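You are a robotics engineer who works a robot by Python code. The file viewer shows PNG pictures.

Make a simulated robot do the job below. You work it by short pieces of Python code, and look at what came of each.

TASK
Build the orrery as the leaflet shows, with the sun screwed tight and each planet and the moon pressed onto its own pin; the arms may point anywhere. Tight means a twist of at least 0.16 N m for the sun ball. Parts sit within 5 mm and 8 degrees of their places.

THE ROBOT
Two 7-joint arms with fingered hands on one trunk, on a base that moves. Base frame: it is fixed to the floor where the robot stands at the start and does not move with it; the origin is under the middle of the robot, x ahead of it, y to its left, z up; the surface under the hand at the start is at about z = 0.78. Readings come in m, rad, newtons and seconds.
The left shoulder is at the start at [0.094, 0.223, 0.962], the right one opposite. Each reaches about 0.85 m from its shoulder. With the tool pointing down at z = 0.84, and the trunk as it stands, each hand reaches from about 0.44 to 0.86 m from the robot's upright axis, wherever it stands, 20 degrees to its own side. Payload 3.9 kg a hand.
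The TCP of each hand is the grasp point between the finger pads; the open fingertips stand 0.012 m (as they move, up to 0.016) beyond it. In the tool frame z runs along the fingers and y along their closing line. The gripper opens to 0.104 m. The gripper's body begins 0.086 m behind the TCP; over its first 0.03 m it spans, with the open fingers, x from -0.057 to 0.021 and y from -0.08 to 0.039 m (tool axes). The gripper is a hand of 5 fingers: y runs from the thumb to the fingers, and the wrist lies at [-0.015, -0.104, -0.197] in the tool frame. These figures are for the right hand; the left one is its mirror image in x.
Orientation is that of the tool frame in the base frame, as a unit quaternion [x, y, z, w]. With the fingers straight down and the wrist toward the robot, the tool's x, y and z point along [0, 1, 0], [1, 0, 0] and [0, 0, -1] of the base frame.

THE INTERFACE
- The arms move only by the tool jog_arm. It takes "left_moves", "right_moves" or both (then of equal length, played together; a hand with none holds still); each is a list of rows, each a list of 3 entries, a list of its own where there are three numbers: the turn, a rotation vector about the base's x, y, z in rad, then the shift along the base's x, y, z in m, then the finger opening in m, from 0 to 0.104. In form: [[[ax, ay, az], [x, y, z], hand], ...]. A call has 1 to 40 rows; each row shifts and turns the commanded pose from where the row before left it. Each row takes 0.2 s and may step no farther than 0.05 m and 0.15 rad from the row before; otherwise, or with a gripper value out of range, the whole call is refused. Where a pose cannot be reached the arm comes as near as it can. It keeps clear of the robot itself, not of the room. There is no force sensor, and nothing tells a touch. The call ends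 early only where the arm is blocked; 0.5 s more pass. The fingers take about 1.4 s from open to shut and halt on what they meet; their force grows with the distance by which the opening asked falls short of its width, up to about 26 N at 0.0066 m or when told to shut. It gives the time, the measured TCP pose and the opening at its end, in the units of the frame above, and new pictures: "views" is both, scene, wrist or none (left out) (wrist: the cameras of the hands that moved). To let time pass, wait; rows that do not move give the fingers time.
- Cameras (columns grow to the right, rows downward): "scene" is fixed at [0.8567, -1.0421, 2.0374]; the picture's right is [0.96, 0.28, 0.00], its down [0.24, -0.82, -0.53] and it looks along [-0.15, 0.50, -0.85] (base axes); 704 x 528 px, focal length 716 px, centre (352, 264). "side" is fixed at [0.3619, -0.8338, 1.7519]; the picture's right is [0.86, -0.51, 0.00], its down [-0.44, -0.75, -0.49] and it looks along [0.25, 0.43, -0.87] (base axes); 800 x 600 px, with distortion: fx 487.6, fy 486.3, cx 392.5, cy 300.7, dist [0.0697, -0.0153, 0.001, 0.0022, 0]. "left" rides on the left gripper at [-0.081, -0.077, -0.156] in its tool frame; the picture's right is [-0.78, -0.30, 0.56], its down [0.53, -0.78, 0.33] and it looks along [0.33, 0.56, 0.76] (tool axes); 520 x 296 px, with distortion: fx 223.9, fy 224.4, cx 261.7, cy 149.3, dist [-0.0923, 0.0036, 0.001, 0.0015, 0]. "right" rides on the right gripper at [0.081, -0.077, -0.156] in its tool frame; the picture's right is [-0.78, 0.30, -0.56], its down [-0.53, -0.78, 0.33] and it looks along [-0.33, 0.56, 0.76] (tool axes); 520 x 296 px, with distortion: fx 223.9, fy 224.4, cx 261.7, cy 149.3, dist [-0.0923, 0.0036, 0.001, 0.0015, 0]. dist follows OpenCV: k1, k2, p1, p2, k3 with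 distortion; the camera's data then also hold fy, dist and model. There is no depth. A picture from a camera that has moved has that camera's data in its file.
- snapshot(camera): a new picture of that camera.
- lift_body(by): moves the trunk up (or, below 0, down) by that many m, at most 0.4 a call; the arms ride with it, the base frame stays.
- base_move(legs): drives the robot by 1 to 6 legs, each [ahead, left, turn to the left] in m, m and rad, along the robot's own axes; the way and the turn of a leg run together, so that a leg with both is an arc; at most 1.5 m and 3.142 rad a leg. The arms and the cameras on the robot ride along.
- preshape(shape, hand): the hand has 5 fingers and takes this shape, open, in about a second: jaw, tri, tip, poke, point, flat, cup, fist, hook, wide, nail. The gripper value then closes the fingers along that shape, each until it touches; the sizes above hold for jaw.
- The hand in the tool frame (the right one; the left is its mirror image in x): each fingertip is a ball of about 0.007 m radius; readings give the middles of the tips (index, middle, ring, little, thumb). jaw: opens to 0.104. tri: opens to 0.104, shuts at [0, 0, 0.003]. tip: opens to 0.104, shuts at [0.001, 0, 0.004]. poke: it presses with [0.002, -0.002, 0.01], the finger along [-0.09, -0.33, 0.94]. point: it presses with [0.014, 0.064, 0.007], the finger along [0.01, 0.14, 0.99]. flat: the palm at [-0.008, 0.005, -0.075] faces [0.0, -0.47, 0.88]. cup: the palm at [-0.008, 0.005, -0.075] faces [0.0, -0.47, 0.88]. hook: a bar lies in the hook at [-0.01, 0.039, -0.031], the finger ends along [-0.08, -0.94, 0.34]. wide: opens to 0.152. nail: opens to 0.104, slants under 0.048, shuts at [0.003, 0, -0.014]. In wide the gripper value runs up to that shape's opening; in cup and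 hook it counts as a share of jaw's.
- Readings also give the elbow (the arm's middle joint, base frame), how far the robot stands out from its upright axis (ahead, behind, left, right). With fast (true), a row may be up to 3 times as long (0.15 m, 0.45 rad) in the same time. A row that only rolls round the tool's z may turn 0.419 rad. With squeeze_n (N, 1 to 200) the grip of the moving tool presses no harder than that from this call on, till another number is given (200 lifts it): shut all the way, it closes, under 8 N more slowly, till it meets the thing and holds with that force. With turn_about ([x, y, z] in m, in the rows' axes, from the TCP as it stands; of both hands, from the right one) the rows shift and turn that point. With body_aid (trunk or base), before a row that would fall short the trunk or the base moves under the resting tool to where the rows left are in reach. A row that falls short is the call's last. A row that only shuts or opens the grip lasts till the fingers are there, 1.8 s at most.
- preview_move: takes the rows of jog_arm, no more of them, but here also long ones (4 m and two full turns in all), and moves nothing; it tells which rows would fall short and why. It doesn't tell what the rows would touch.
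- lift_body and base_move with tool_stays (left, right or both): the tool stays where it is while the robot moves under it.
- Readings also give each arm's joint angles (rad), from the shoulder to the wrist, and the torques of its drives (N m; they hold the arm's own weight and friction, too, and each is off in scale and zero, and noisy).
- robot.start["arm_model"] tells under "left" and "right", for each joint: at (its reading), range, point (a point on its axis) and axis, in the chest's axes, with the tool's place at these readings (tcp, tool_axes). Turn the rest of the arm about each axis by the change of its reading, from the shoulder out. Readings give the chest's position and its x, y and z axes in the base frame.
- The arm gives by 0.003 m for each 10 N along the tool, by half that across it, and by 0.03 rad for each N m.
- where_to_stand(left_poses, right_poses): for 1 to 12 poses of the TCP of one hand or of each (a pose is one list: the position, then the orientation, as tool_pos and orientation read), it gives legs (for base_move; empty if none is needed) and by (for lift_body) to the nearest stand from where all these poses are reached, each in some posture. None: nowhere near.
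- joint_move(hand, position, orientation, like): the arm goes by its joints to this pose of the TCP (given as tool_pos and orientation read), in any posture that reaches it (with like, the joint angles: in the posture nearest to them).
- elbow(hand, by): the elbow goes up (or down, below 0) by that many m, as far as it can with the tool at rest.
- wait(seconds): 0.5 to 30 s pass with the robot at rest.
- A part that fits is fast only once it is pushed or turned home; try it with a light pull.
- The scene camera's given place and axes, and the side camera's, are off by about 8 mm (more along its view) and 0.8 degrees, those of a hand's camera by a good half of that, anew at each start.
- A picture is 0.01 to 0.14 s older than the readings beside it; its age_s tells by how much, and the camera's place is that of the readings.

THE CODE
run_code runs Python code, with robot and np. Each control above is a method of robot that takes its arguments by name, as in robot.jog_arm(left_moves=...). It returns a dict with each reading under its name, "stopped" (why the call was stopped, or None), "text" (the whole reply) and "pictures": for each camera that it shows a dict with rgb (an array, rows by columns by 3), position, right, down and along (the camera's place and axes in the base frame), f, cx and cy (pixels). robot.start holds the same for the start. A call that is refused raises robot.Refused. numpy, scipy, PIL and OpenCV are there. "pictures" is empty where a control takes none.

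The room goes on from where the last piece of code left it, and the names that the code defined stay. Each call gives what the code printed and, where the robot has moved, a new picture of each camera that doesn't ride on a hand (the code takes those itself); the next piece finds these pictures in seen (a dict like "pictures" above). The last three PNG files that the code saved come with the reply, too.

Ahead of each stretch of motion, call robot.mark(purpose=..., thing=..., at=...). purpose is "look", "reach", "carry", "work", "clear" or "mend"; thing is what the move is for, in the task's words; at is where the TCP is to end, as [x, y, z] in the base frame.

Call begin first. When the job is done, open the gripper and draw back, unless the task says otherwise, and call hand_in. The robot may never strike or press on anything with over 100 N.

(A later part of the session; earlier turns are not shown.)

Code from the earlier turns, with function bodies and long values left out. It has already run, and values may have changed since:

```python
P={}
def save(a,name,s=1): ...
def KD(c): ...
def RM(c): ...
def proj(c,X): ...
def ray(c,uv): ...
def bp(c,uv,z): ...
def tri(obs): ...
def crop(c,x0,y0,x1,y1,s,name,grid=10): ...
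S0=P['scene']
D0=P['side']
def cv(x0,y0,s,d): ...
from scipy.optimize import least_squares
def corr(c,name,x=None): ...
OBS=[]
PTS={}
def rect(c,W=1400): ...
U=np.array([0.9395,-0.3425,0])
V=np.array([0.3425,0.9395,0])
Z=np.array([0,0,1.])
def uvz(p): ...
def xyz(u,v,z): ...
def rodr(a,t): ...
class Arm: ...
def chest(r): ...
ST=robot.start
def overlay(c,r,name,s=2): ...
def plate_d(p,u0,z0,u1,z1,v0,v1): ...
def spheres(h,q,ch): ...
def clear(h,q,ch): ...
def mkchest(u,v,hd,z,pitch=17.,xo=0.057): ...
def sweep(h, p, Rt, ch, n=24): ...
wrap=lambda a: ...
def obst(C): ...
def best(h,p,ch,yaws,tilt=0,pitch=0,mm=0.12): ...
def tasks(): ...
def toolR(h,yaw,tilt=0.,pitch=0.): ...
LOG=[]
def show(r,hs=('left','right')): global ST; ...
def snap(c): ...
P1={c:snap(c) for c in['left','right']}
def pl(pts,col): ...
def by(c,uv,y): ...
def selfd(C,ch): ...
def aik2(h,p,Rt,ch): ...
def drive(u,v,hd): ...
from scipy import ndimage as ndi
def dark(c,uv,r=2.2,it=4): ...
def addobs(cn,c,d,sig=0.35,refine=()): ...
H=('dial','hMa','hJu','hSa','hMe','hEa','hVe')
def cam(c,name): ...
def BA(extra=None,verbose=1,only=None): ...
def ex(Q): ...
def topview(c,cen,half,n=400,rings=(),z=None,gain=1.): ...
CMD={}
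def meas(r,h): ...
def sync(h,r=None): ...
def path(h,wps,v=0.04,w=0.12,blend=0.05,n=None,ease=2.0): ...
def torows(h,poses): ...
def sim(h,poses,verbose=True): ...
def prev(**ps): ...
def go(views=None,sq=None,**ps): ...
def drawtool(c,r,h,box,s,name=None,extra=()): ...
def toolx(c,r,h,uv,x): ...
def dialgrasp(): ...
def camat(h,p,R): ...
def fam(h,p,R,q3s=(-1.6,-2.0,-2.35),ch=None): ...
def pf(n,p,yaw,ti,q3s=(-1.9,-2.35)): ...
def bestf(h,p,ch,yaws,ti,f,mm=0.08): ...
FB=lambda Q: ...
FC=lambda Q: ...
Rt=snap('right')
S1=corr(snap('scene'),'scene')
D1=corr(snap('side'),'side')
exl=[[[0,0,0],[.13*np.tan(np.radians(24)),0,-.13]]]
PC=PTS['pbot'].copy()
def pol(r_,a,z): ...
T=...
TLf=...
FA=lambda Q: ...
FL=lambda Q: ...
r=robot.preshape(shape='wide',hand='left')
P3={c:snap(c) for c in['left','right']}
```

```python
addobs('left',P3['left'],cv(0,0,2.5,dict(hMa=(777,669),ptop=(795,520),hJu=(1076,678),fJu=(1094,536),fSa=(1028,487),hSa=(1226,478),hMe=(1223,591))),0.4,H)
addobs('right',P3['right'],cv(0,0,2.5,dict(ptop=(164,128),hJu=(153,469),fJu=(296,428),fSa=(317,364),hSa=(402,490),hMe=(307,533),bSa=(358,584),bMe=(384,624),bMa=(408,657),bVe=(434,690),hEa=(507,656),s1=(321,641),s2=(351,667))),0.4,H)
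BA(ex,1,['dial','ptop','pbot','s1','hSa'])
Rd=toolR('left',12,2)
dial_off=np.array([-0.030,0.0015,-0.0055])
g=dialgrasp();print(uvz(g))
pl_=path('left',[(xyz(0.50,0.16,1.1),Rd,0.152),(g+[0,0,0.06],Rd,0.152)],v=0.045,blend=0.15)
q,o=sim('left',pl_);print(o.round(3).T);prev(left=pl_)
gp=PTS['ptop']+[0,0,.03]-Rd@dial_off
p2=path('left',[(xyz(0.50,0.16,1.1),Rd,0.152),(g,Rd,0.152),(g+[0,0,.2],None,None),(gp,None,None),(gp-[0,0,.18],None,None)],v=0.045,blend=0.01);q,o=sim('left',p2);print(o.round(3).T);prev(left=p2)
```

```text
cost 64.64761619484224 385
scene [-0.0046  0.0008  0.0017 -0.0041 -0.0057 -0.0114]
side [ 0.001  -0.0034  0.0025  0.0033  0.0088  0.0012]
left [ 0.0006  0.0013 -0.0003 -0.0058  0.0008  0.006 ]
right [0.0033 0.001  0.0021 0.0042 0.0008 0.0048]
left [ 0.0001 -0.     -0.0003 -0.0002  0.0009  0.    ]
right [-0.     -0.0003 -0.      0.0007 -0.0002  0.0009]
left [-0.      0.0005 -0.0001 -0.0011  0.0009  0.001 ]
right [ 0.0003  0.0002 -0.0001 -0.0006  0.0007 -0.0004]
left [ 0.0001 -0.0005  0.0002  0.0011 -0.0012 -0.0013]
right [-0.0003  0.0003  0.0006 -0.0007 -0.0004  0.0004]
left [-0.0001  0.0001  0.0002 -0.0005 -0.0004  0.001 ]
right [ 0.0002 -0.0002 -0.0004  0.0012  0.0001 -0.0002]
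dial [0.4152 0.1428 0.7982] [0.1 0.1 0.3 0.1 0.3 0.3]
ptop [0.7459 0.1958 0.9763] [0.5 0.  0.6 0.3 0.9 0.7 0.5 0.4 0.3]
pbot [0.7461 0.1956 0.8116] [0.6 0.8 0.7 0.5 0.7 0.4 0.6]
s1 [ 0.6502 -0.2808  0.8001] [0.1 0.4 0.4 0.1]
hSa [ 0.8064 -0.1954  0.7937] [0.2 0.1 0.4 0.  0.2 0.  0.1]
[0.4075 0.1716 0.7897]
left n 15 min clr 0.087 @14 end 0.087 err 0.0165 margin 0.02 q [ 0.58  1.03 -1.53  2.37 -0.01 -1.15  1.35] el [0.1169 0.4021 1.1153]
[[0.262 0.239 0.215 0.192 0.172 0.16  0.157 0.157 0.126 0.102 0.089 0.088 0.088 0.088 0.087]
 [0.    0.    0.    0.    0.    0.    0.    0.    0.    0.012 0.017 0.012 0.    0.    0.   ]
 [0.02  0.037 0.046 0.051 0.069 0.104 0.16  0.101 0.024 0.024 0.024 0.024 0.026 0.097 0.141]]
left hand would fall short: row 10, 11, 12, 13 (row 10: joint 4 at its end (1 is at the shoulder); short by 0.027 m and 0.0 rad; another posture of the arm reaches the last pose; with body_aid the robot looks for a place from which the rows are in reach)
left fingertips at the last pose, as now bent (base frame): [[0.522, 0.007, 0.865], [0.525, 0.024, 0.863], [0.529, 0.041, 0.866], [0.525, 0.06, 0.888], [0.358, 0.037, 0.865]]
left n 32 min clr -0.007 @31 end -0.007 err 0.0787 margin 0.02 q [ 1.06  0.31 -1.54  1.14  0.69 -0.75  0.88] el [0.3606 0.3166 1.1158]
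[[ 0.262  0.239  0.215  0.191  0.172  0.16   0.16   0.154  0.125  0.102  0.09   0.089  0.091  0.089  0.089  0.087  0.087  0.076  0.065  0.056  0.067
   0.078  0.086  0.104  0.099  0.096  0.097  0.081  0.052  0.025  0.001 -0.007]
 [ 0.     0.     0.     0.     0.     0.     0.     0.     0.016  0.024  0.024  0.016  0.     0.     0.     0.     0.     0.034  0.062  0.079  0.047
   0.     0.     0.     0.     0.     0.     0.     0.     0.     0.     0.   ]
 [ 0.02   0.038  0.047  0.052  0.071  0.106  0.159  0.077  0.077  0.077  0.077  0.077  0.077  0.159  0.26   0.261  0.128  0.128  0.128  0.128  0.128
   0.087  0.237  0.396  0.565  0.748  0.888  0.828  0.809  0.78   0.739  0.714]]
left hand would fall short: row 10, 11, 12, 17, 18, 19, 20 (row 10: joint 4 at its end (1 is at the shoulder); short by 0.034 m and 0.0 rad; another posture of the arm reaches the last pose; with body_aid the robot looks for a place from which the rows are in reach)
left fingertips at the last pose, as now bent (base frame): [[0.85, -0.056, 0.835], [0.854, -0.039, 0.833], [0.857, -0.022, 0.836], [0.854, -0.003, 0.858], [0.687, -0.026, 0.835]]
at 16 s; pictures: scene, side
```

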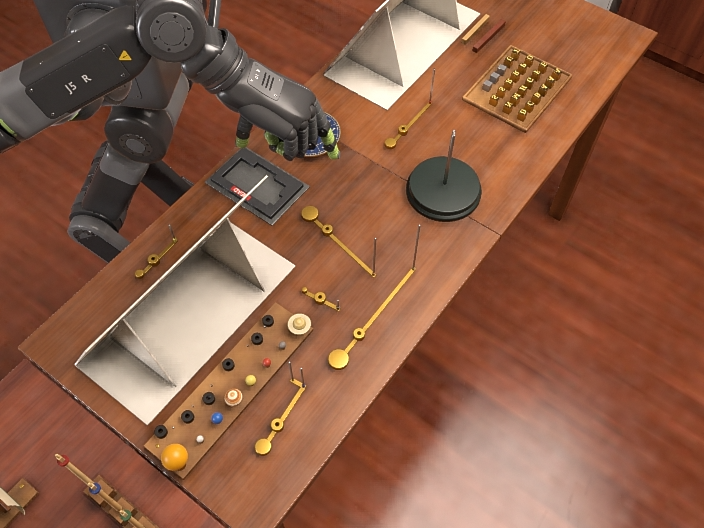

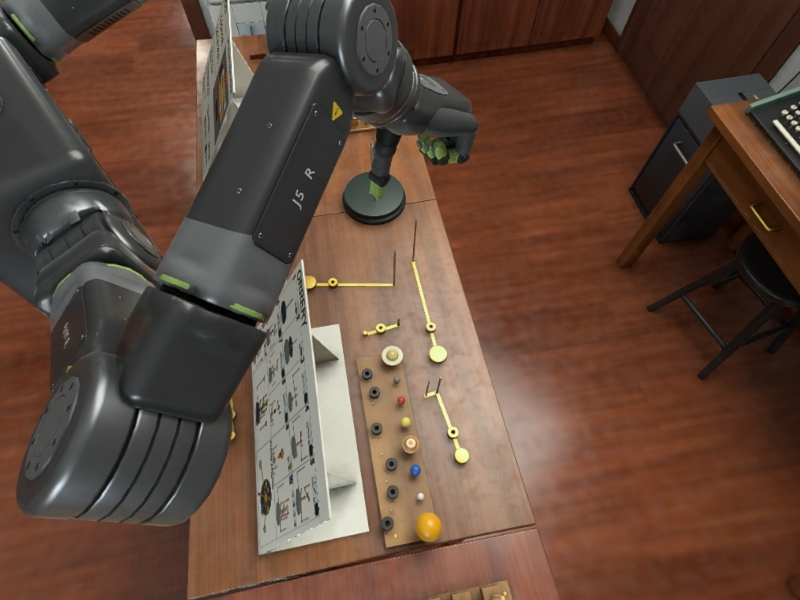

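```python
for yw in(0,20,35,50):
    Rd=toolR('left',yw,2);g=dialgrasp();gp=PTS['ptop']+[0,0,.03]-Rd@dial_off
    p2=path('left',[(xyz(0.55,0.17,0.99),Rd,0.152),(g+[0,0,.05],Rd,0.152),(g,None,None),(g+[0,0,.04],None,None),(xyz(0.6,0.2,1.01),None,None),(gp,None,None),(gp-[0,0,.18],None,None)],v=0.045,blend=0.05);print(yw);q,o=sim('left',p2)
    print([x for x in fam('left',gp-[0,0,.18],Rd,(-1.5,-1.9,-2.3))][::2])
```

```text
0
left n 30 min clr -0.013 @29 end -0.013 err 0.0001 margin 0.02 q [ 0.91  0.27 -1.18  1.05  0.78 -0.77  0.31] el [0.3477 0.2971 1.0791]
[' 1.07  0.30 -1.51  1.05  0.93 -0.64  0.47 c-12', ' 1.27  0.27 -1.94  1.05  1.11 -0.46  0.69 c15', ' 1.45  0.17 -2.34  1.05  1.24 -0.26  0.93 c47']
20
left n 31 min clr -0.001 @30 end -0.001 err 0.0001 margin 0.02 q [ 0.94  0.29 -1.33  1.17  0.49 -0.91  0.96] el [0.3488 0.3019 1.0849]
[' 1.03  0.30 -1.50  1.17  0.57 -0.86  1.07 c-1', ' 1.26  0.27 -1.92  1.17  0.72 -0.72  1.33 c21', ' 1.46  0.15 -2.32  1.17  0.84 -0.55  1.62 c57']
35
left n 31 min clr 0.013 @30 end 0.013 err 0.0001 margin 0.02 q [ 1.    0.26 -1.47  1.19  0.43 -1.07  1.35] el [0.3636 0.298  1.0978]
[' 1.02  0.26 -1.49  1.19  0.45 -1.06  1.36 c11', ' 1.25  0.23 -1.90  1.19  0.65 -0.93  1.61 c31', ' 1.44  0.11 -2.29  1.19  0.84 -0.77  1.85 c68']
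50
left n 31 min clr 0.027 @30 end 0.027 err 0.0001 margin 0.02 q [ 1.07  0.19 -1.6   1.16  0.47 -1.22  1.67] el [0.3854 0.2845 1.1126]
[' 1.00  0.19 -1.48  1.16  0.39 -1.25  1.60 c26', ' 1.23  0.16 -1.88  1.16  0.66 -1.13  1.82 c43', ' 1.42  0.06 -2.26  1.16  0.91 -0.96  2.01 c82']
at 16 s; pictures: none, as the robot has not moved
```

```python
Rd=toolR('left',10,2);g=dialgrasp()
pl_=path('left',[(xyz(0.55,0.17,0.99),Rd,0.152),(g+[0,0,.05],Rd,0.152)],v=0.045,blend=0.08)
sim('left',pl_);pv=robot.preview_move(left_moves=torows('left',pl_))['text'];print(pv[:300])
if 'fall short' not in pv:
    robot.mark(purpose='reach',thing='dial',at=g.tolist())
    r=go(left=pl_,views='wrist');L4=r['pictures']['left']
    drawtool(corr(L4,'left'),ST,'left',(0,0,520,296),3,'l.png')
    print(proj(corr(L4,'left'),PTS['dial']))
```

```text
left n 15 min clr 0.086 @14 end 0.086 err 0.0001 margin 0.02 q [ 0.43  1.02 -1.38  2.34  0.   -1.1   1.24] el [0.0993 0.3912 1.1011]
every row is in reach
left fingertips at the last pose, as now bent (base frame): [[0.522, 0.005, 0.856], [0.526, 0.021, 0.853], [0.53, 0.038, 0.857], [0.528, 0.057, 0.878], [0.36, 0.04, 0.855]]
left meas-cmd uvz [-2.0499  3.2779  0.8397] mm [-0.0001 -0.0018 -0.0034]
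clock 22.0 stopped None
left uvz [0.4065 0.1751 0.8405] w 0.1519 q [ 0.75  1.04 -1.74  2.34 -0.04 -1.08  1.44] el [0.1344 0.4131 1.1359] clr 0.081
["left joints allow a turn about the tool's z of: [1.047, -1.047]"]
[[312.1218 178.5445]]
at 22 s; pictures: scene, side, l.png
```

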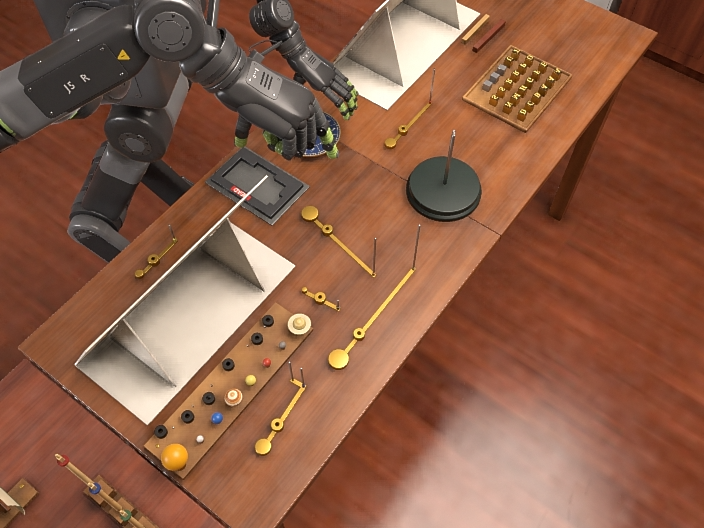

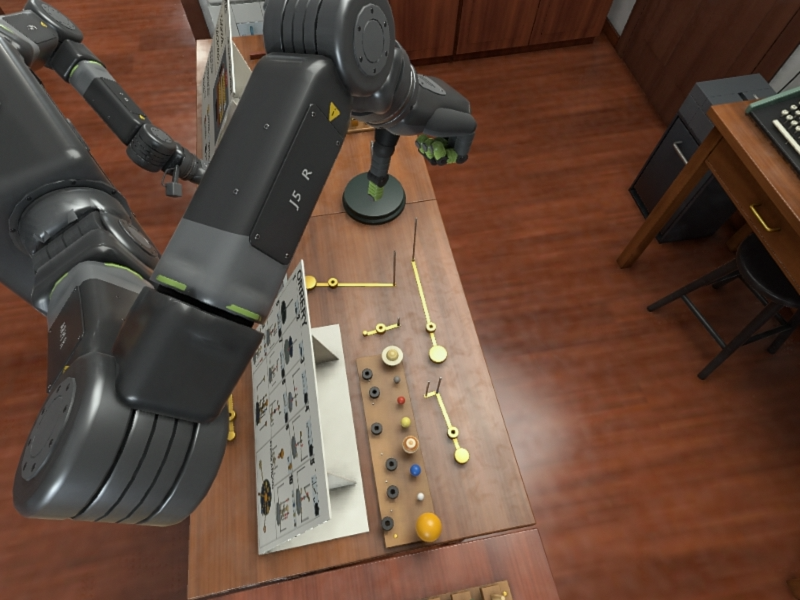

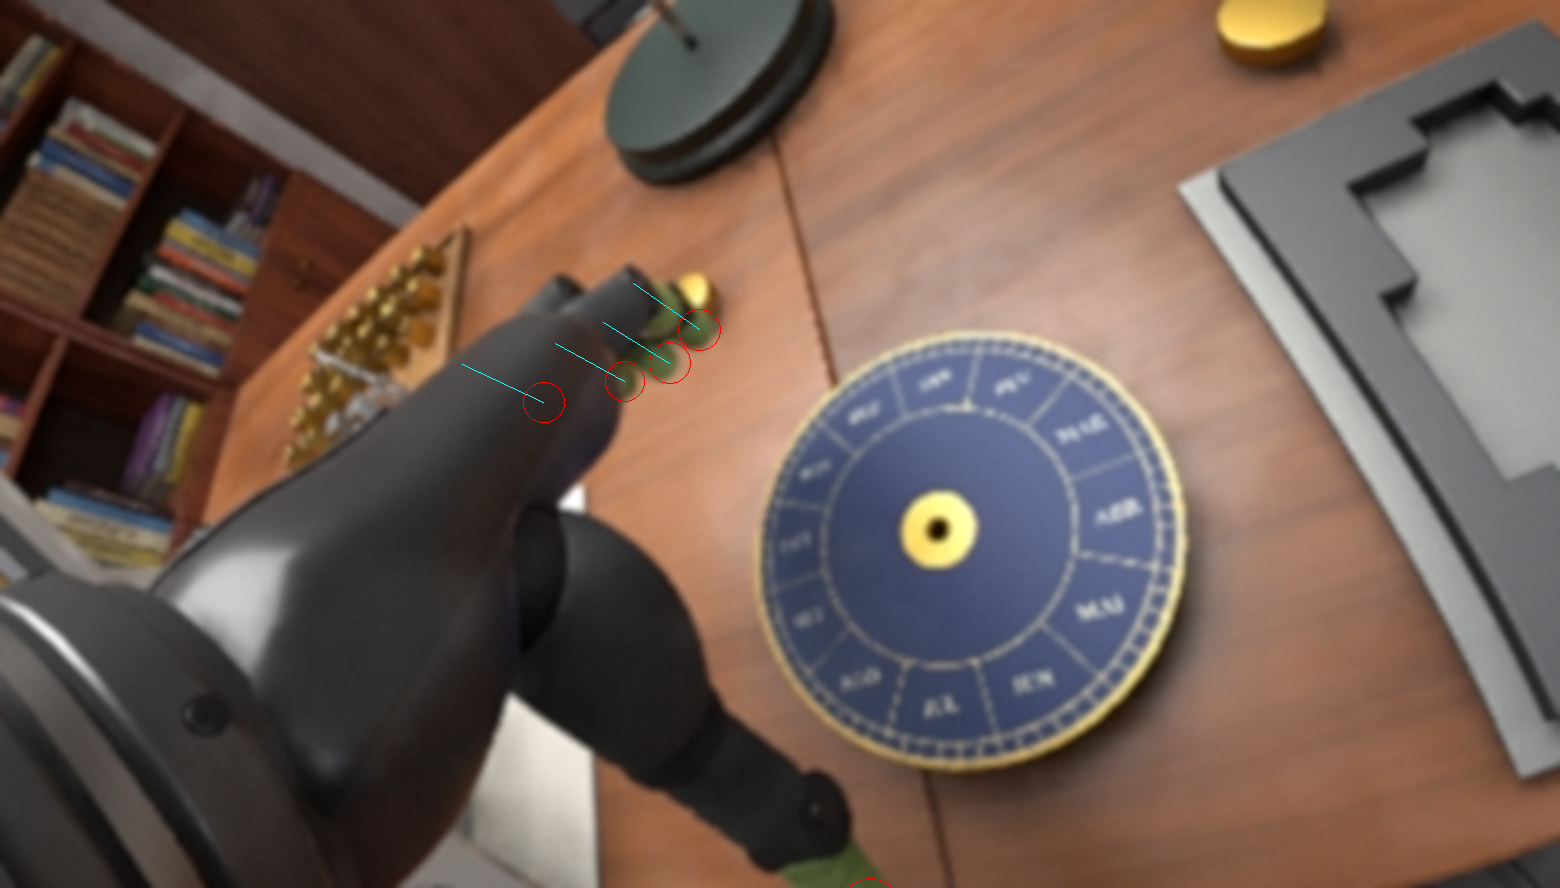

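```python
def samp(img,uv): return ndi.map_coordinates(img,[uv[...,1],uv[...,0]],order=1,mode='nearest')
def circ(cen,n,r,ang):
    n=np.array(n,float)/np.linalg.norm(n);a=U-n*(n@U);a/=np.linalg.norm(a);b=np.cross(n,a)
    return cen+r*(np.cos(ang)[:,None]*a+np.sin(ang)[:,None]*b)
def edgepts(c,img,cen,n,r,ang,w,mode):
    """mode: 'ridge' bright line, +1 rising outward, -1 falling outward, 0 any edge. Returns uv, strength"""
    t=np.linspace(-w,w,41);out=[];st=[]
    UV=np.stack([proj(c,circ(cen,n,r+x,ang)) for x in t],1)
    for uv in UV:
        v=ndi.gaussian_filter1d(samp(img,uv),1.5,mode='nearest')
        s=v if mode=='ridge' else (np.abs(np.gradient(v)) if mode==0 else mode*np.gradient(v))
        i=int(np.argmax(s[2:-2]))+2;lo=s[i]*0.6+(0.4*s.min() if mode=='ridge' else 0);a=i;b=i
        while a>0 and s[a-1]>lo:a-=1
        while b<40 and s[b+1]>lo:b+=1
        ww=np.maximum(s[a:b+1]-lo,1e-9);k=(ww*np.arange(a,b+1)).sum()/ww.sum()
        out.append([np.interp(k,np.arange(41),uv[:,j]) for j in(0,1)]);st.append(s[i]-(s.min() if mode=='ridge' else 0))
    return np.array(out),np.array(st)
def plane_hit(c,uv,cen,n):
    d=ray(c,uv);return c['position']+d*(((cen-c['position'])@n)/(d@n))[:,None]
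def fitcirc(c,uv,z):
    X=bp(c,uv,z)[:,:2];f=lambda x:np.linalg.norm(X-x[:2],axis=1)-x[2]
    s=least_squares(f,np.r_[X.mean(0),np.linalg.norm(X-X.mean(0),axis=1).mean()],loss='soft_l1',f_scale=3e-4);return np.r_[s.x[:2],z],s.x[2],np.median(np.abs(s.fun))
def gold(c):
    a=c['rgb'].astype(float);return a[...,0]+a[...,1]-a[...,2]*1.0
ang=np.radians(np.arange(0,360,5.))
for nm,cn,c0 in(('L4','left',L4),('L0','left',P['left']),('L1','left',P1['left']),('R1','right',P1['right']),('S','scene',S0),('D','side',D0)):
    c=cam(c0,cn);cen=bp(c,dark(c0,proj(c,PTS['dial'])[0]+([0,-2.7] if nm=='L4' else 0),5 if nm=='L4' else 2.5),0.798);res=[]
    for r_,w,m in((0.013,0.004,-1),(0.042,0.004,'ridge')):
        uv,st=edgepts(c,gold(c),cen,Z,r_,ang,w,m);ok=(uv[:,1]<c['rgb'].shape[0]-2);ce,rr,e=fitcirc(c,uv[ok],0.798);res.append((uvz(ce),round(rr,4),round(e,5)))
    print(nm,uvz(cen),res)
c=corr(L4,'left');save(topview(c,bp(c,(312.2,175.8),.798),0.085,1000,[0.004,0.013,0.042,0.07]),'a.png')
```

```text
L4 [0.4175 0.1422 0.798 ] [(array([0.4178, 0.142 , 0.798 ]), 0.0125, 7e-05), (array([0.4177, 0.1421, 0.798 ]), 0.0421, 0.0001)]
L0 [0.4144 0.1426 0.798 ] [(array([0.4146, 0.1427, 0.798 ]), 0.0125, 0.00011), (array([0.4147, 0.1427, 0.798 ]), 0.0421, 0.00025)]
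L1 [0.4146 0.1424 0.798 ] [(array([0.4148, 0.1425, 0.798 ]), 0.0128, 0.00014), (array([0.4145, 0.1428, 0.798 ]), 0.0426, 0.0004)]
R1 [0.4157 0.1435 0.798 ] [(array([0.4156, 0.1435, 0.798 ]), 0.0127, 0.00018), (array([0.4156, 0.1435, 0.798 ]), 0.0423, 0.00034)]
S [0.4159 0.1425 0.798 ] [(array([0.4154, 0.143 , 0.798 ]), 0.0121, 0.00027), (array([0.4156, 0.1427, 0.798 ]), 0.0421, 0.0003)]
D [0.4158 0.1424 0.798 ] [(array([0.4155, 0.1422, 0.798 ]), 0.0122, 0.00017), (array([0.4157, 0.1423, 0.798 ]), 0.0421, 0.00033)]
at 22 s; pictures: a.png
```

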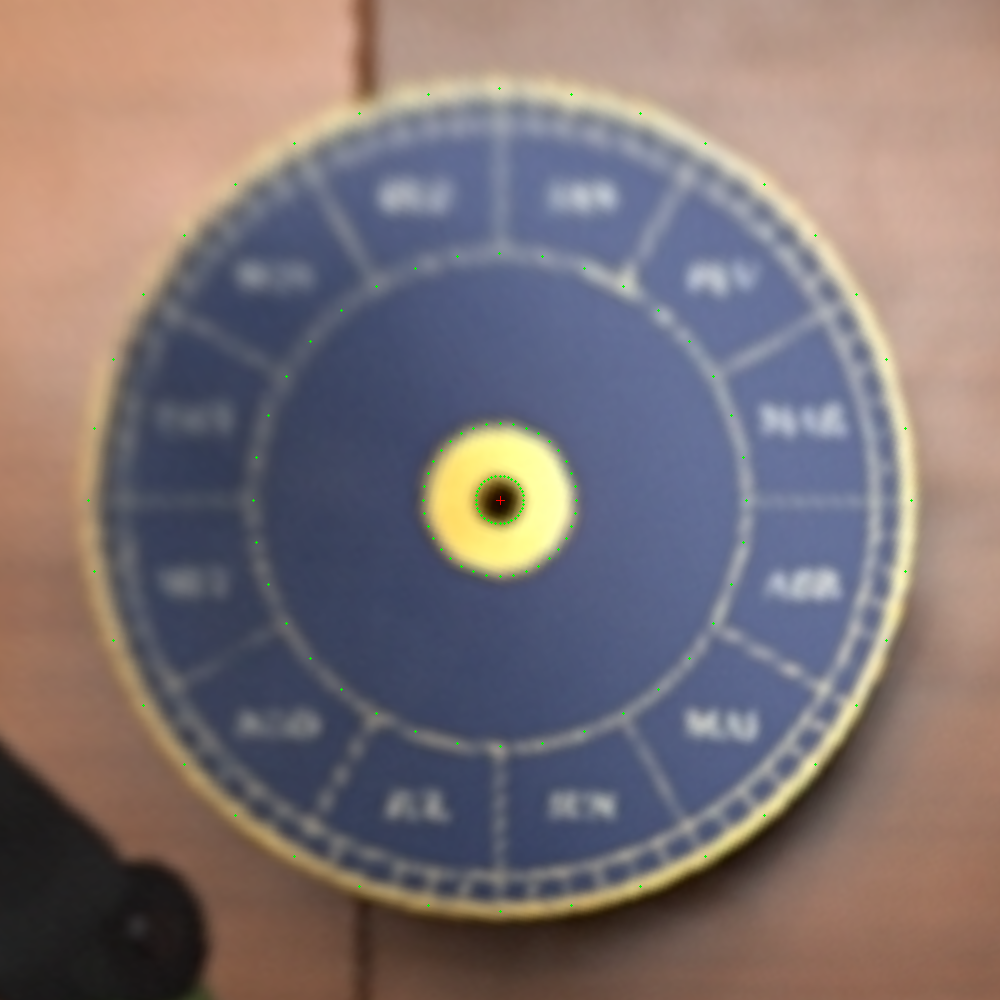

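```python
c=corr(L4,'left');dial_seen=xyz(0.4177,0.1421,0.798)
OBS.append(('left',L4,'dial',proj(c,dial_seen)[0],0.3))
def goto(h,p,R=None,w=None):
    """target in terms of the last measured pose -> commanded pose"""
    m=meas(ST,h);return (np.array(p)-(m[0]-CMD[h][0]),R,w)
g=dial_seen-[0,0,0.002]-Rd@dial_off
pl_=path('left',[goto('left',g)],v=0.025);print(len(pl_))
r=go(left=pl_,views='wrist');L5=r['pictures']['left'];print(uvz(g),r['left_fingertips'])
drawtool(corr(L5,'left'),ST,'left',(0,0,520,296),3,'l.png')
def dialfit(c,guess,n=Z,free=False,angs=ang):
    cen=np.array(guess,float);n=np.array(n,float);img=gold(c)
    for it in range(3):
        ob=[]
        for r_,w,m in((0.0125,0.004,-1),(0.0421,0.004,'ridge')):
            uv,st=edgepts(c,img,cen,n,r_,angs,w,m);ok=(uv[:,1]<c['rgb'].shape[0]-2)&(st>0.35*np.median(st));ob.append((uv[ok],r_))
        def f(x):
            nn=n+x[3]*U+x[4]*V;nn/=np.linalg.norm(nn)
            return np.concatenate([np.linalg.norm(plane_hit(c,uv,x[:3],nn)-x[:3],axis=1)-r_ for uv,r_ in ob]+[x[3:]*(1e-4 if free else 1)])
        s=least_squares(f,np.r_[cen,0,0],loss='soft_l1',f_scale=2e-4,x_scale=1e-2);cen=s.x[:3];n=n+s.x[3]*U+s.x[4]*V;n/=np.linalg.norm(n)
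    return cen,n,np.median(np.abs(s.fun))
for c_ in(L4,L5):
    ce,n,e=dialfit(corr(c_,'left'),dial_seen,free=True);print(uvz(ce),uvz(n),e)
p,R=meas(ST,'left');print('in tool',R.T@(ce-p))
```

```text
4
left meas-cmd uvz [-0.3376  3.2247  0.9833] mm [-0.0001 -0.0018 -0.0034]
clock 25.3 stopped None
left uvz [0.4127 0.1711 0.7896] w 0.1519 q [ 0.66  0.96 -1.74  2.18 -0.14 -1.01  1.49] el [0.1404 0.3992 1.1083] clr 0.089
["left joints allow a turn about the tool's z of: [1.222, -1.222]"]
[0.411  0.1712 0.7895] [[-0.0059, 0.0825, -0.0156], [0.0104, 0.082, -0.013], [0.0277, 0.0848, -0.0172], [0.0456, 0.0778, -0.0383], [0.0002, -0.0838, -0.0144]]
[0.4178 0.1421 0.7979] [-0.0056 -0.0009  1.    ] 7.779545430408336e-05
[0.4162 0.1415 0.7977] [-0.0026  0.0008  1.    ] 9.794675412124788e-05
in tool [-0.03   -0.0016 -0.007 ]
at 25 s; pictures: scene, side, l.png
```

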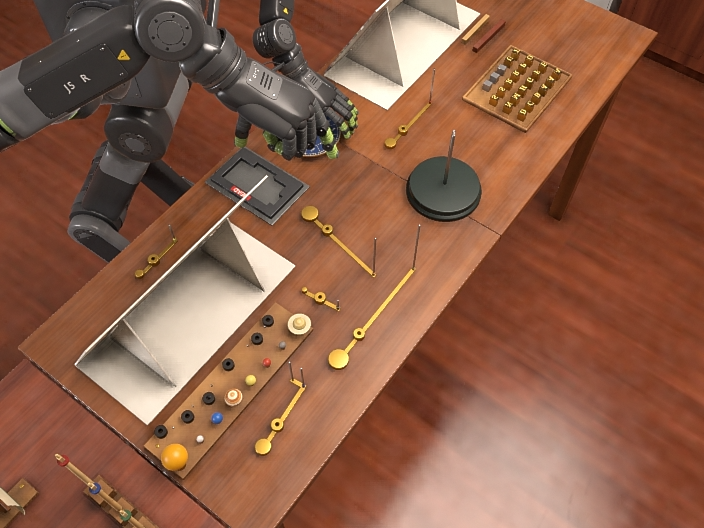

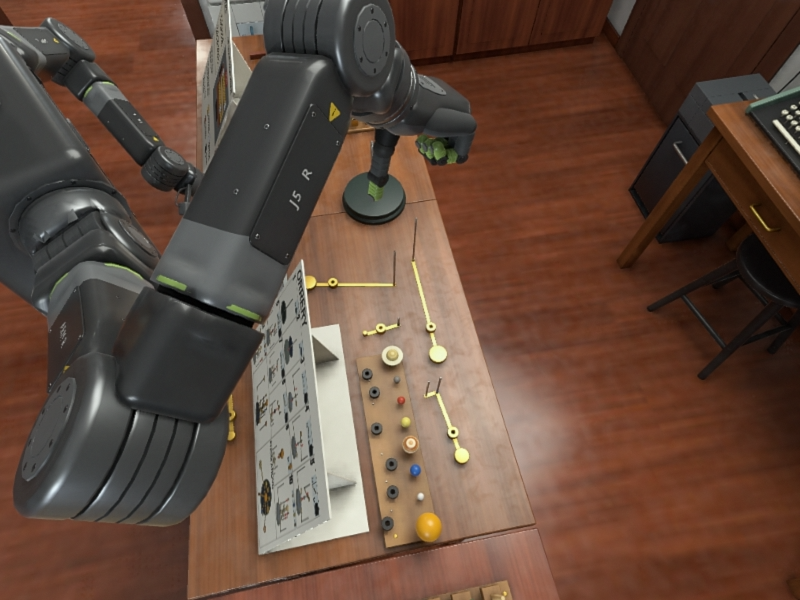

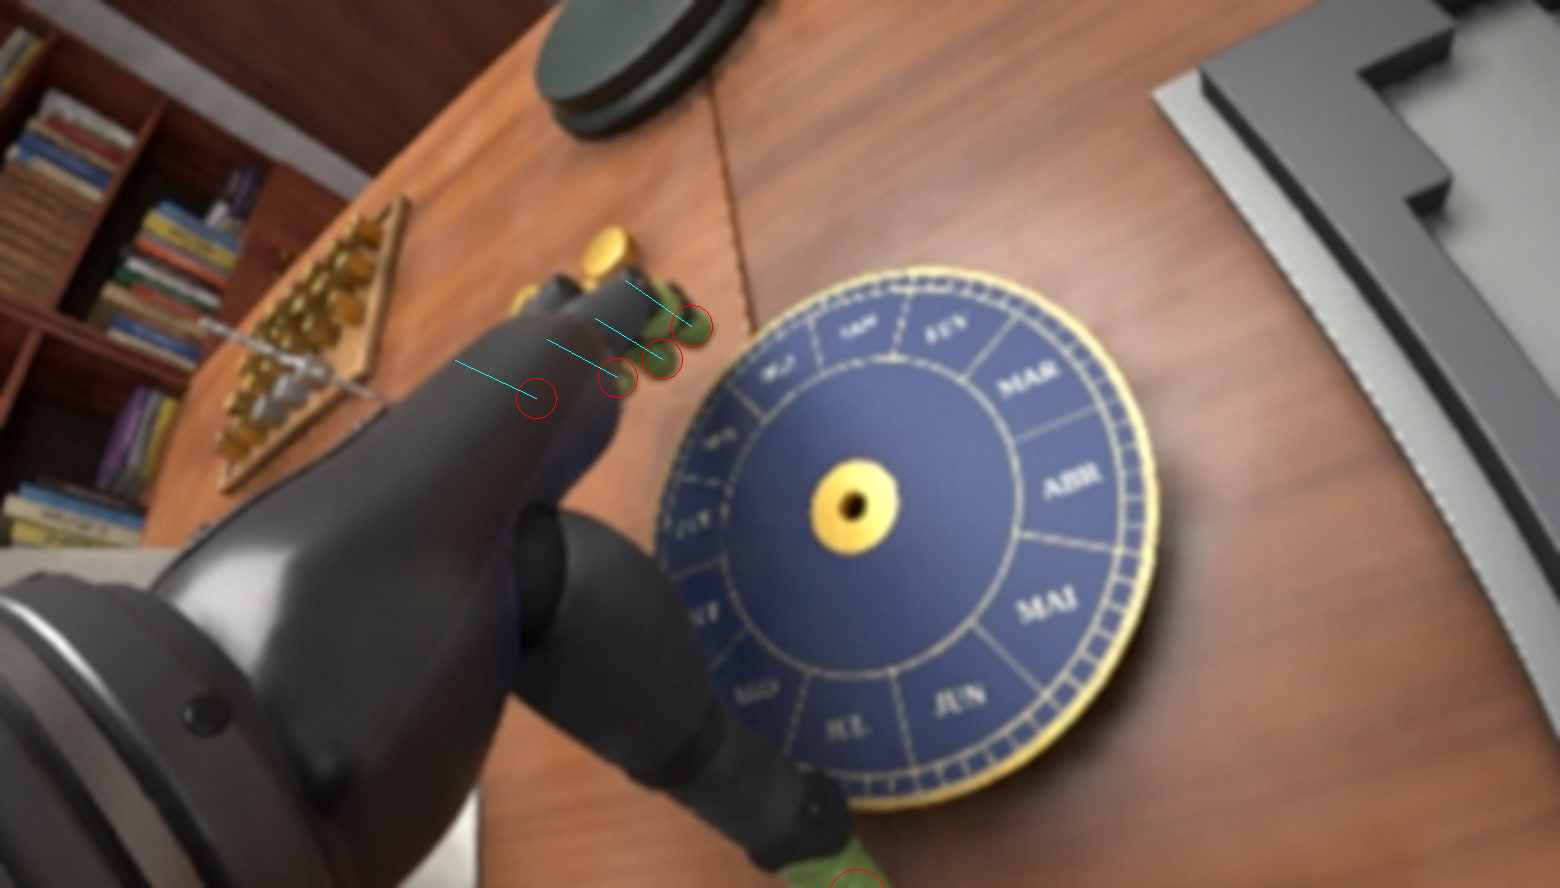

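```python
p0=CMD['left'][0]+Rd@[0,-0.0035,0]
pl_=[(p0,Rd,0.148),(p0,Rd,0.142),(p0,Rd,0.136),(p0,Rd,0.128),(p0,Rd,0.110)]
r=go(left=pl_,views='wrist',sq=12);L6=r['pictures']['left'];print(r['left_fingertips'])
drawtool(corr(L6,'left'),ST,'left',(0,0,520,296),3,'l.png')
ce,n,e=dialfit(corr(L6,'left'),ce,free=True);p,R=meas(ST,'left');print(uvz(ce),uvz(n),e,'in tool',R.T@(ce-p),R.T@n)
```

```text
left meas-cmd uvz [-0.273   2.5995 -0.0167] mm [ 0.0013 -0.0072 -0.0005]
clock 30.7 stopped None
left uvz [0.4094 0.1699 0.7886] w 0.1259 q [ 0.65  0.96 -1.74  2.18 -0.15 -1.01  1.49] el [0.1399 0.4001 1.1075] clr 0.088
["left joints allow a turn about the tool's z of: [1.222, -1.222]"]
[[-0.0065, 0.0701, -0.0051], [0.0108, 0.0665, -0.0026], [0.027, 0.0671, -0.0051], [0.0429, 0.0624, -0.0239], [0.0005, -0.065, -0.0011]]
[0.4163 0.1417 0.7992] [0.0026 0.0028 1.    ] 8.943714653709273e-05 in tool [-0.0293  0.002  -0.0096] [-0.0325  0.0103 -0.9994]
at 31 s; pictures: scene, side, l.png
```

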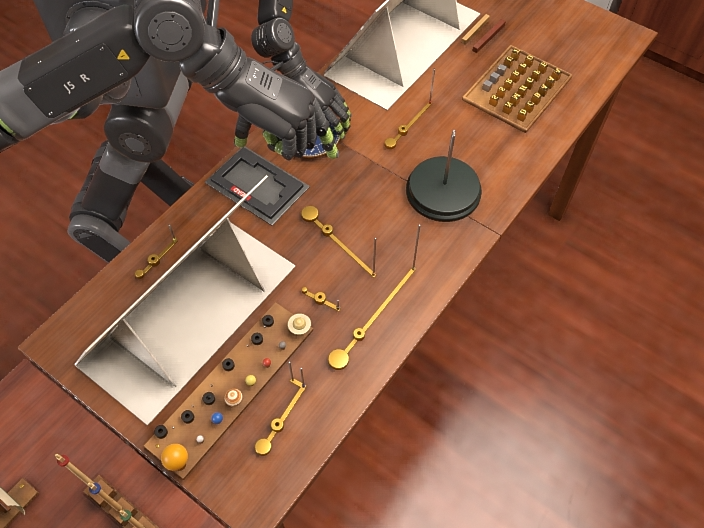

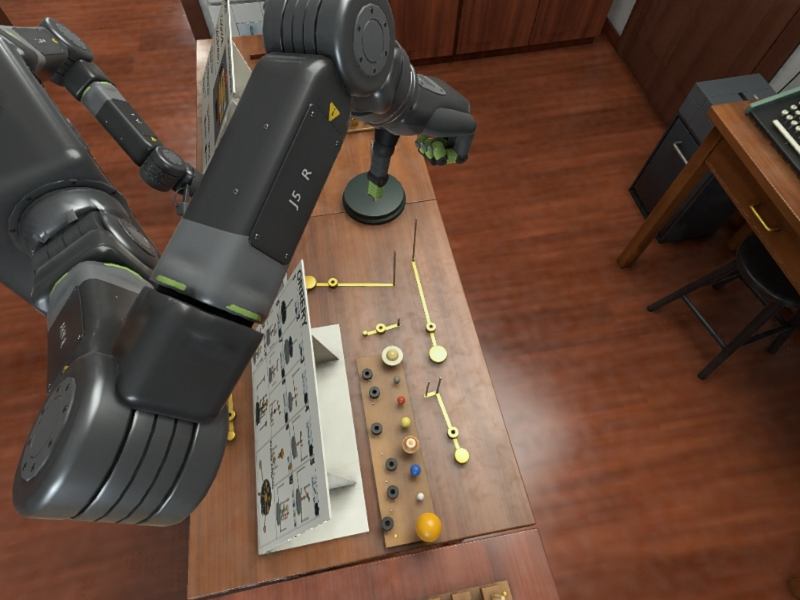

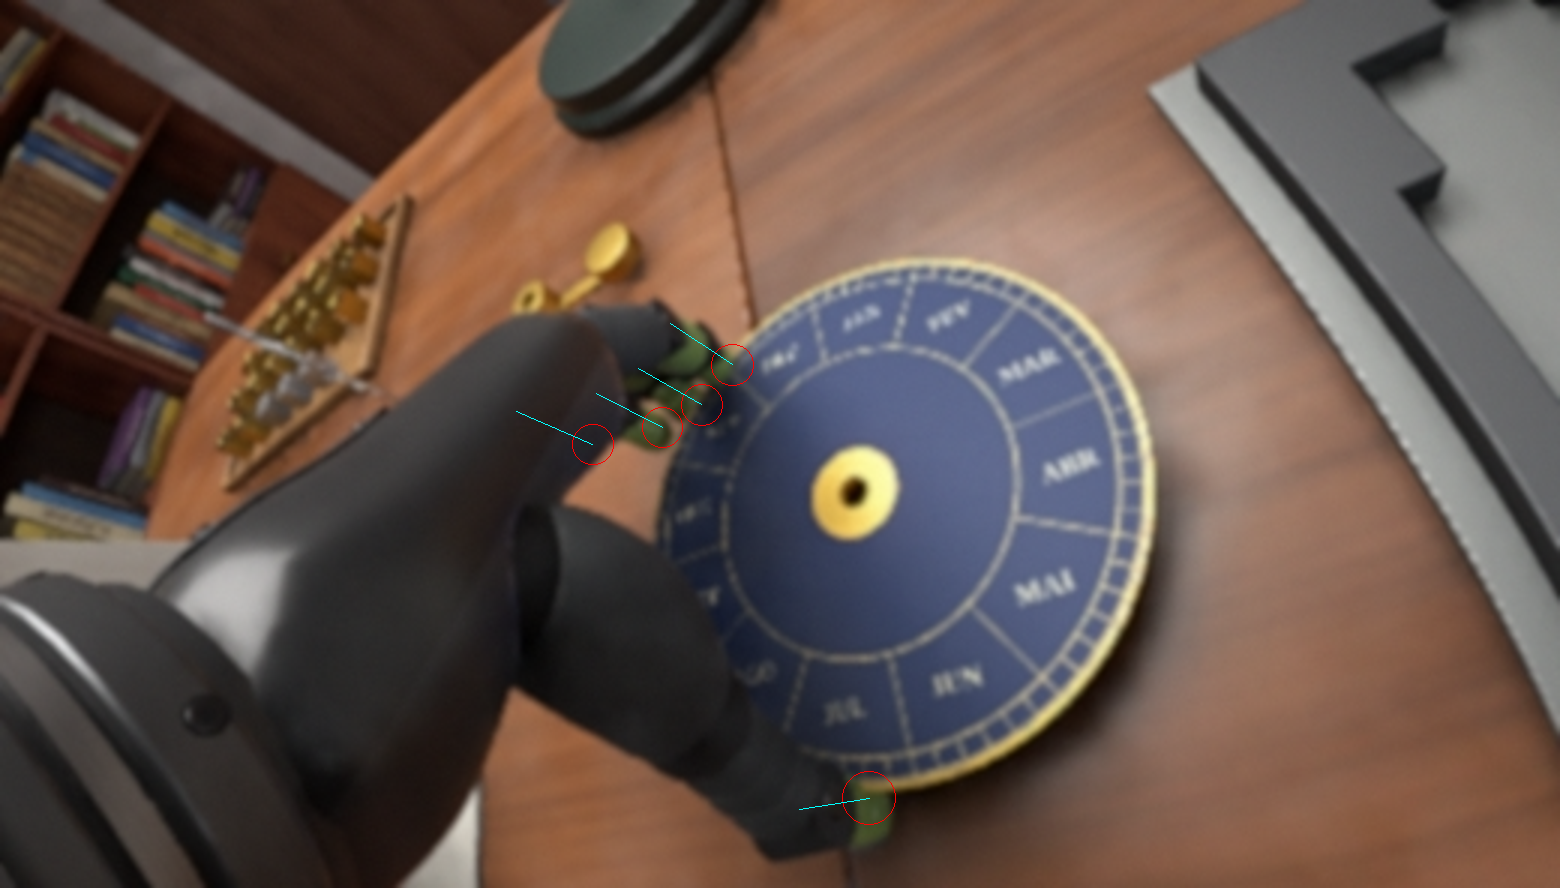

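```python
gp=PTS['ptop']+[0,0,.03]
robot.mark(purpose='carry',thing='dial',at=(PTS['pbot']+[0,0.03,0.01]).tolist())
p0=CMD['left'][0]
pl_=[(p0+[0,0,.004],Rd,0.110),(p0+[0,0,.012],Rd,0.110),(p0+[0,0,.022],Rd,0.110),(p0+[0,0,.03],Rd,0.110)]
r=go(left=pl_,views='wrist');L7=r['pictures']['left'];print(r['left_fingertips'])
drawtool(corr(L7,'left'),ST,'left',(0,0,520,296),3,'l.png')
p,R=meas(ST,'left');ce,n,e=dialfit(corr(L7,'left'),p+R@[-0.0293,0.002,-0.0096],free=True);print(uvz(ce),uvz(n),e,'in tool',R.T@(ce-p),R.T@n)
```

```text
left meas-cmd uvz [1.0345 2.2246 0.2833] mm [-0.0011 -0.0035 -0.0019]
clock 32.4 stopped None
left uvz [0.4107 0.1695 0.8189] w 0.11 q [ 0.71  1.   -1.75  2.28 -0.08 -1.07  1.46] el [0.1401 0.4087 1.1217] clr 0.088
["left joints allow a turn about the tool's z of: [1.047, -1.047]"]
[[-0.0063, 0.0611, 0.0013], [0.0101, 0.0622, 0.0024], [0.0268, 0.0629, -0.0012], [0.0431, 0.0602, -0.0217], [0.0005, -0.0608, 0.001]]
[0.4066 0.131  0.8472] [ 0.0487 -0.1024  0.9936] 0.0013063788129069843 in tool [-0.0382 -0.0105 -0.027 ] [-0.1455  0.0336 -0.9888]
at 33 s; pictures: scene, side, l.png
```

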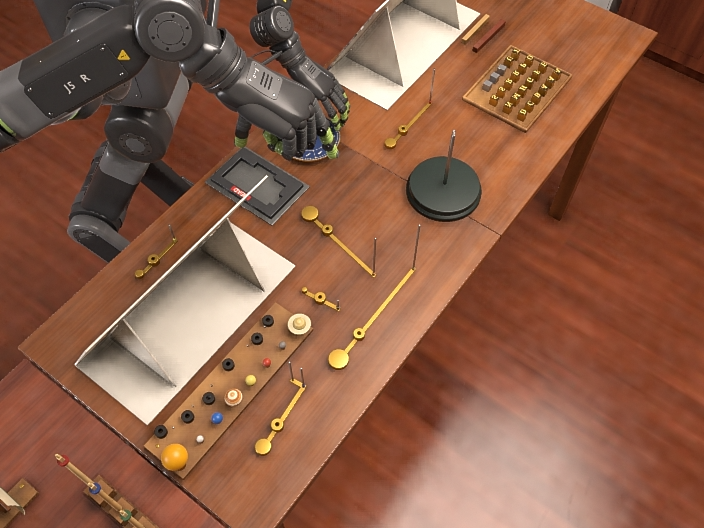

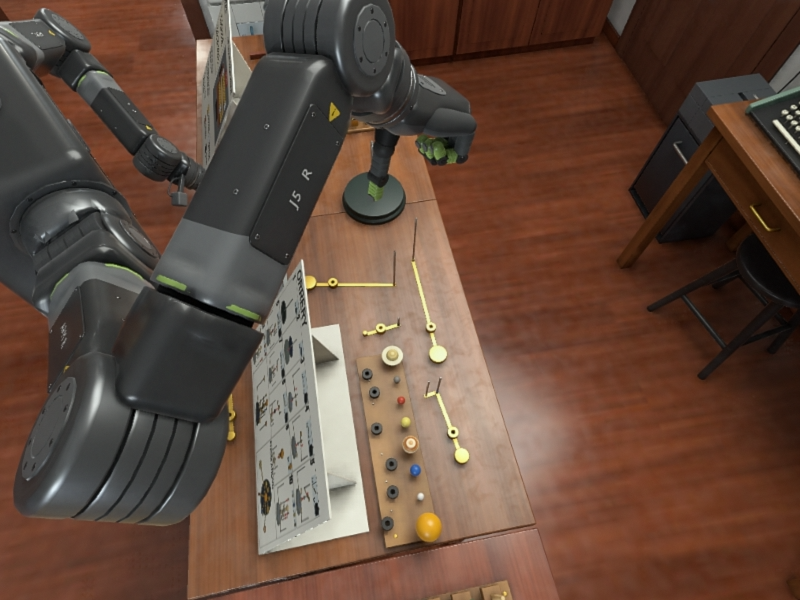

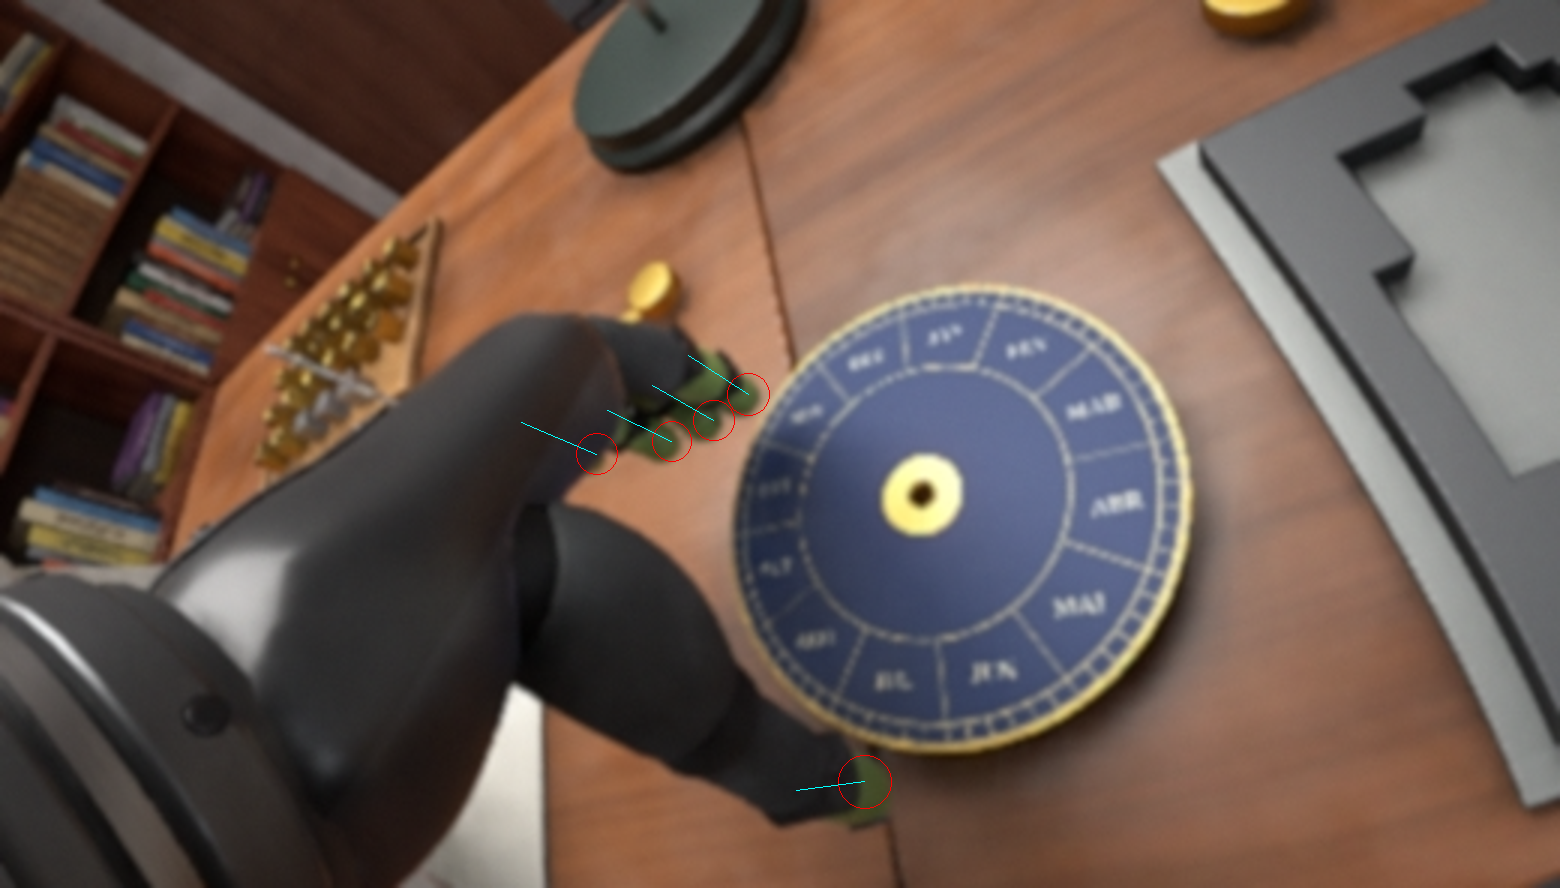

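```python
c=corr(L7,'left');ce,n,e=dialfit(c,bp(c,(307,164.3),0.798),free=True);print(uvz(ce),uvz(n),e,'in tool',R.T@(ce-p))
dial_seen=ce
for l in LOG[-4:]: print(l['clock'],l['left_joint torques'],l['left_width'],l['left_fingertips'])
ims=[np.array(drawtool(corr(c_,'left'),l,'left',(230,215,330,296),6)) for c_,l in zip((L5,L6,L7),LOG[-3:])]
ims2=[np.array(drawtool(corr(c_,'left'),l,'left',(180,85,280,166),6)) for c_,l in zip((L5,L6,L7),LOG[-3:])]
save(np.vstack([np.hstack(ims),np.hstack(ims2)]),'a.png')
drawtool(corr(snap('scene'),'scene'),ST,'left',(250,30,390,170),7,'b.png')
```

```text
[0.424  0.1321 0.7986] [-0.0014 -0.0033  1.    ] 0.0001032678997549899 in tool [-0.0384  0.0067  0.0217]
22.0 [6.68, 7.66, 3.79, 5.87, -0.58, 0.3, 0.07] 0.1519 [[-0.0059, 0.0825, -0.0156], [0.0104, 0.082, -0.013], [0.0277, 0.0848, -0.0172], [0.0456, 0.0778, -0.0383], [0.0002, -0.0838, -0.0144]]
25.3 [6.01, 6.95, 3.73, 6.06, -0.68, 0.27, 0.12] 0.1519 [[-0.0059, 0.0825, -0.0156], [0.0104, 0.082, -0.013], [0.0277, 0.0848, -0.0172], [0.0456, 0.0778, -0.0383], [0.0002, -0.0838, -0.0144]]
30.7 [5.43, 6.66, 3.07, 6.16, -0.48, 0.35, 0.12] 0.1259 [[-0.0065, 0.0701, -0.0051], [0.0108, 0.0665, -0.0026], [0.027, 0.0671, -0.0051], [0.0429, 0.0624, -0.0239], [0.0005, -0.065, -0.0011]]
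32.4 [6.75, 7.47, 3.57, 6.77, -0.58, 0.17, 0.07] 0.11 [[-0.0063, 0.0611, 0.0013], [0.0101, 0.0622, 0.0024], [0.0268, 0.0629, -0.0012], [0.0431, 0.0602, -0.0217], [0.0005, -0.0608, 0.001]]
at 35 s; pictures: a.png, b.png
```

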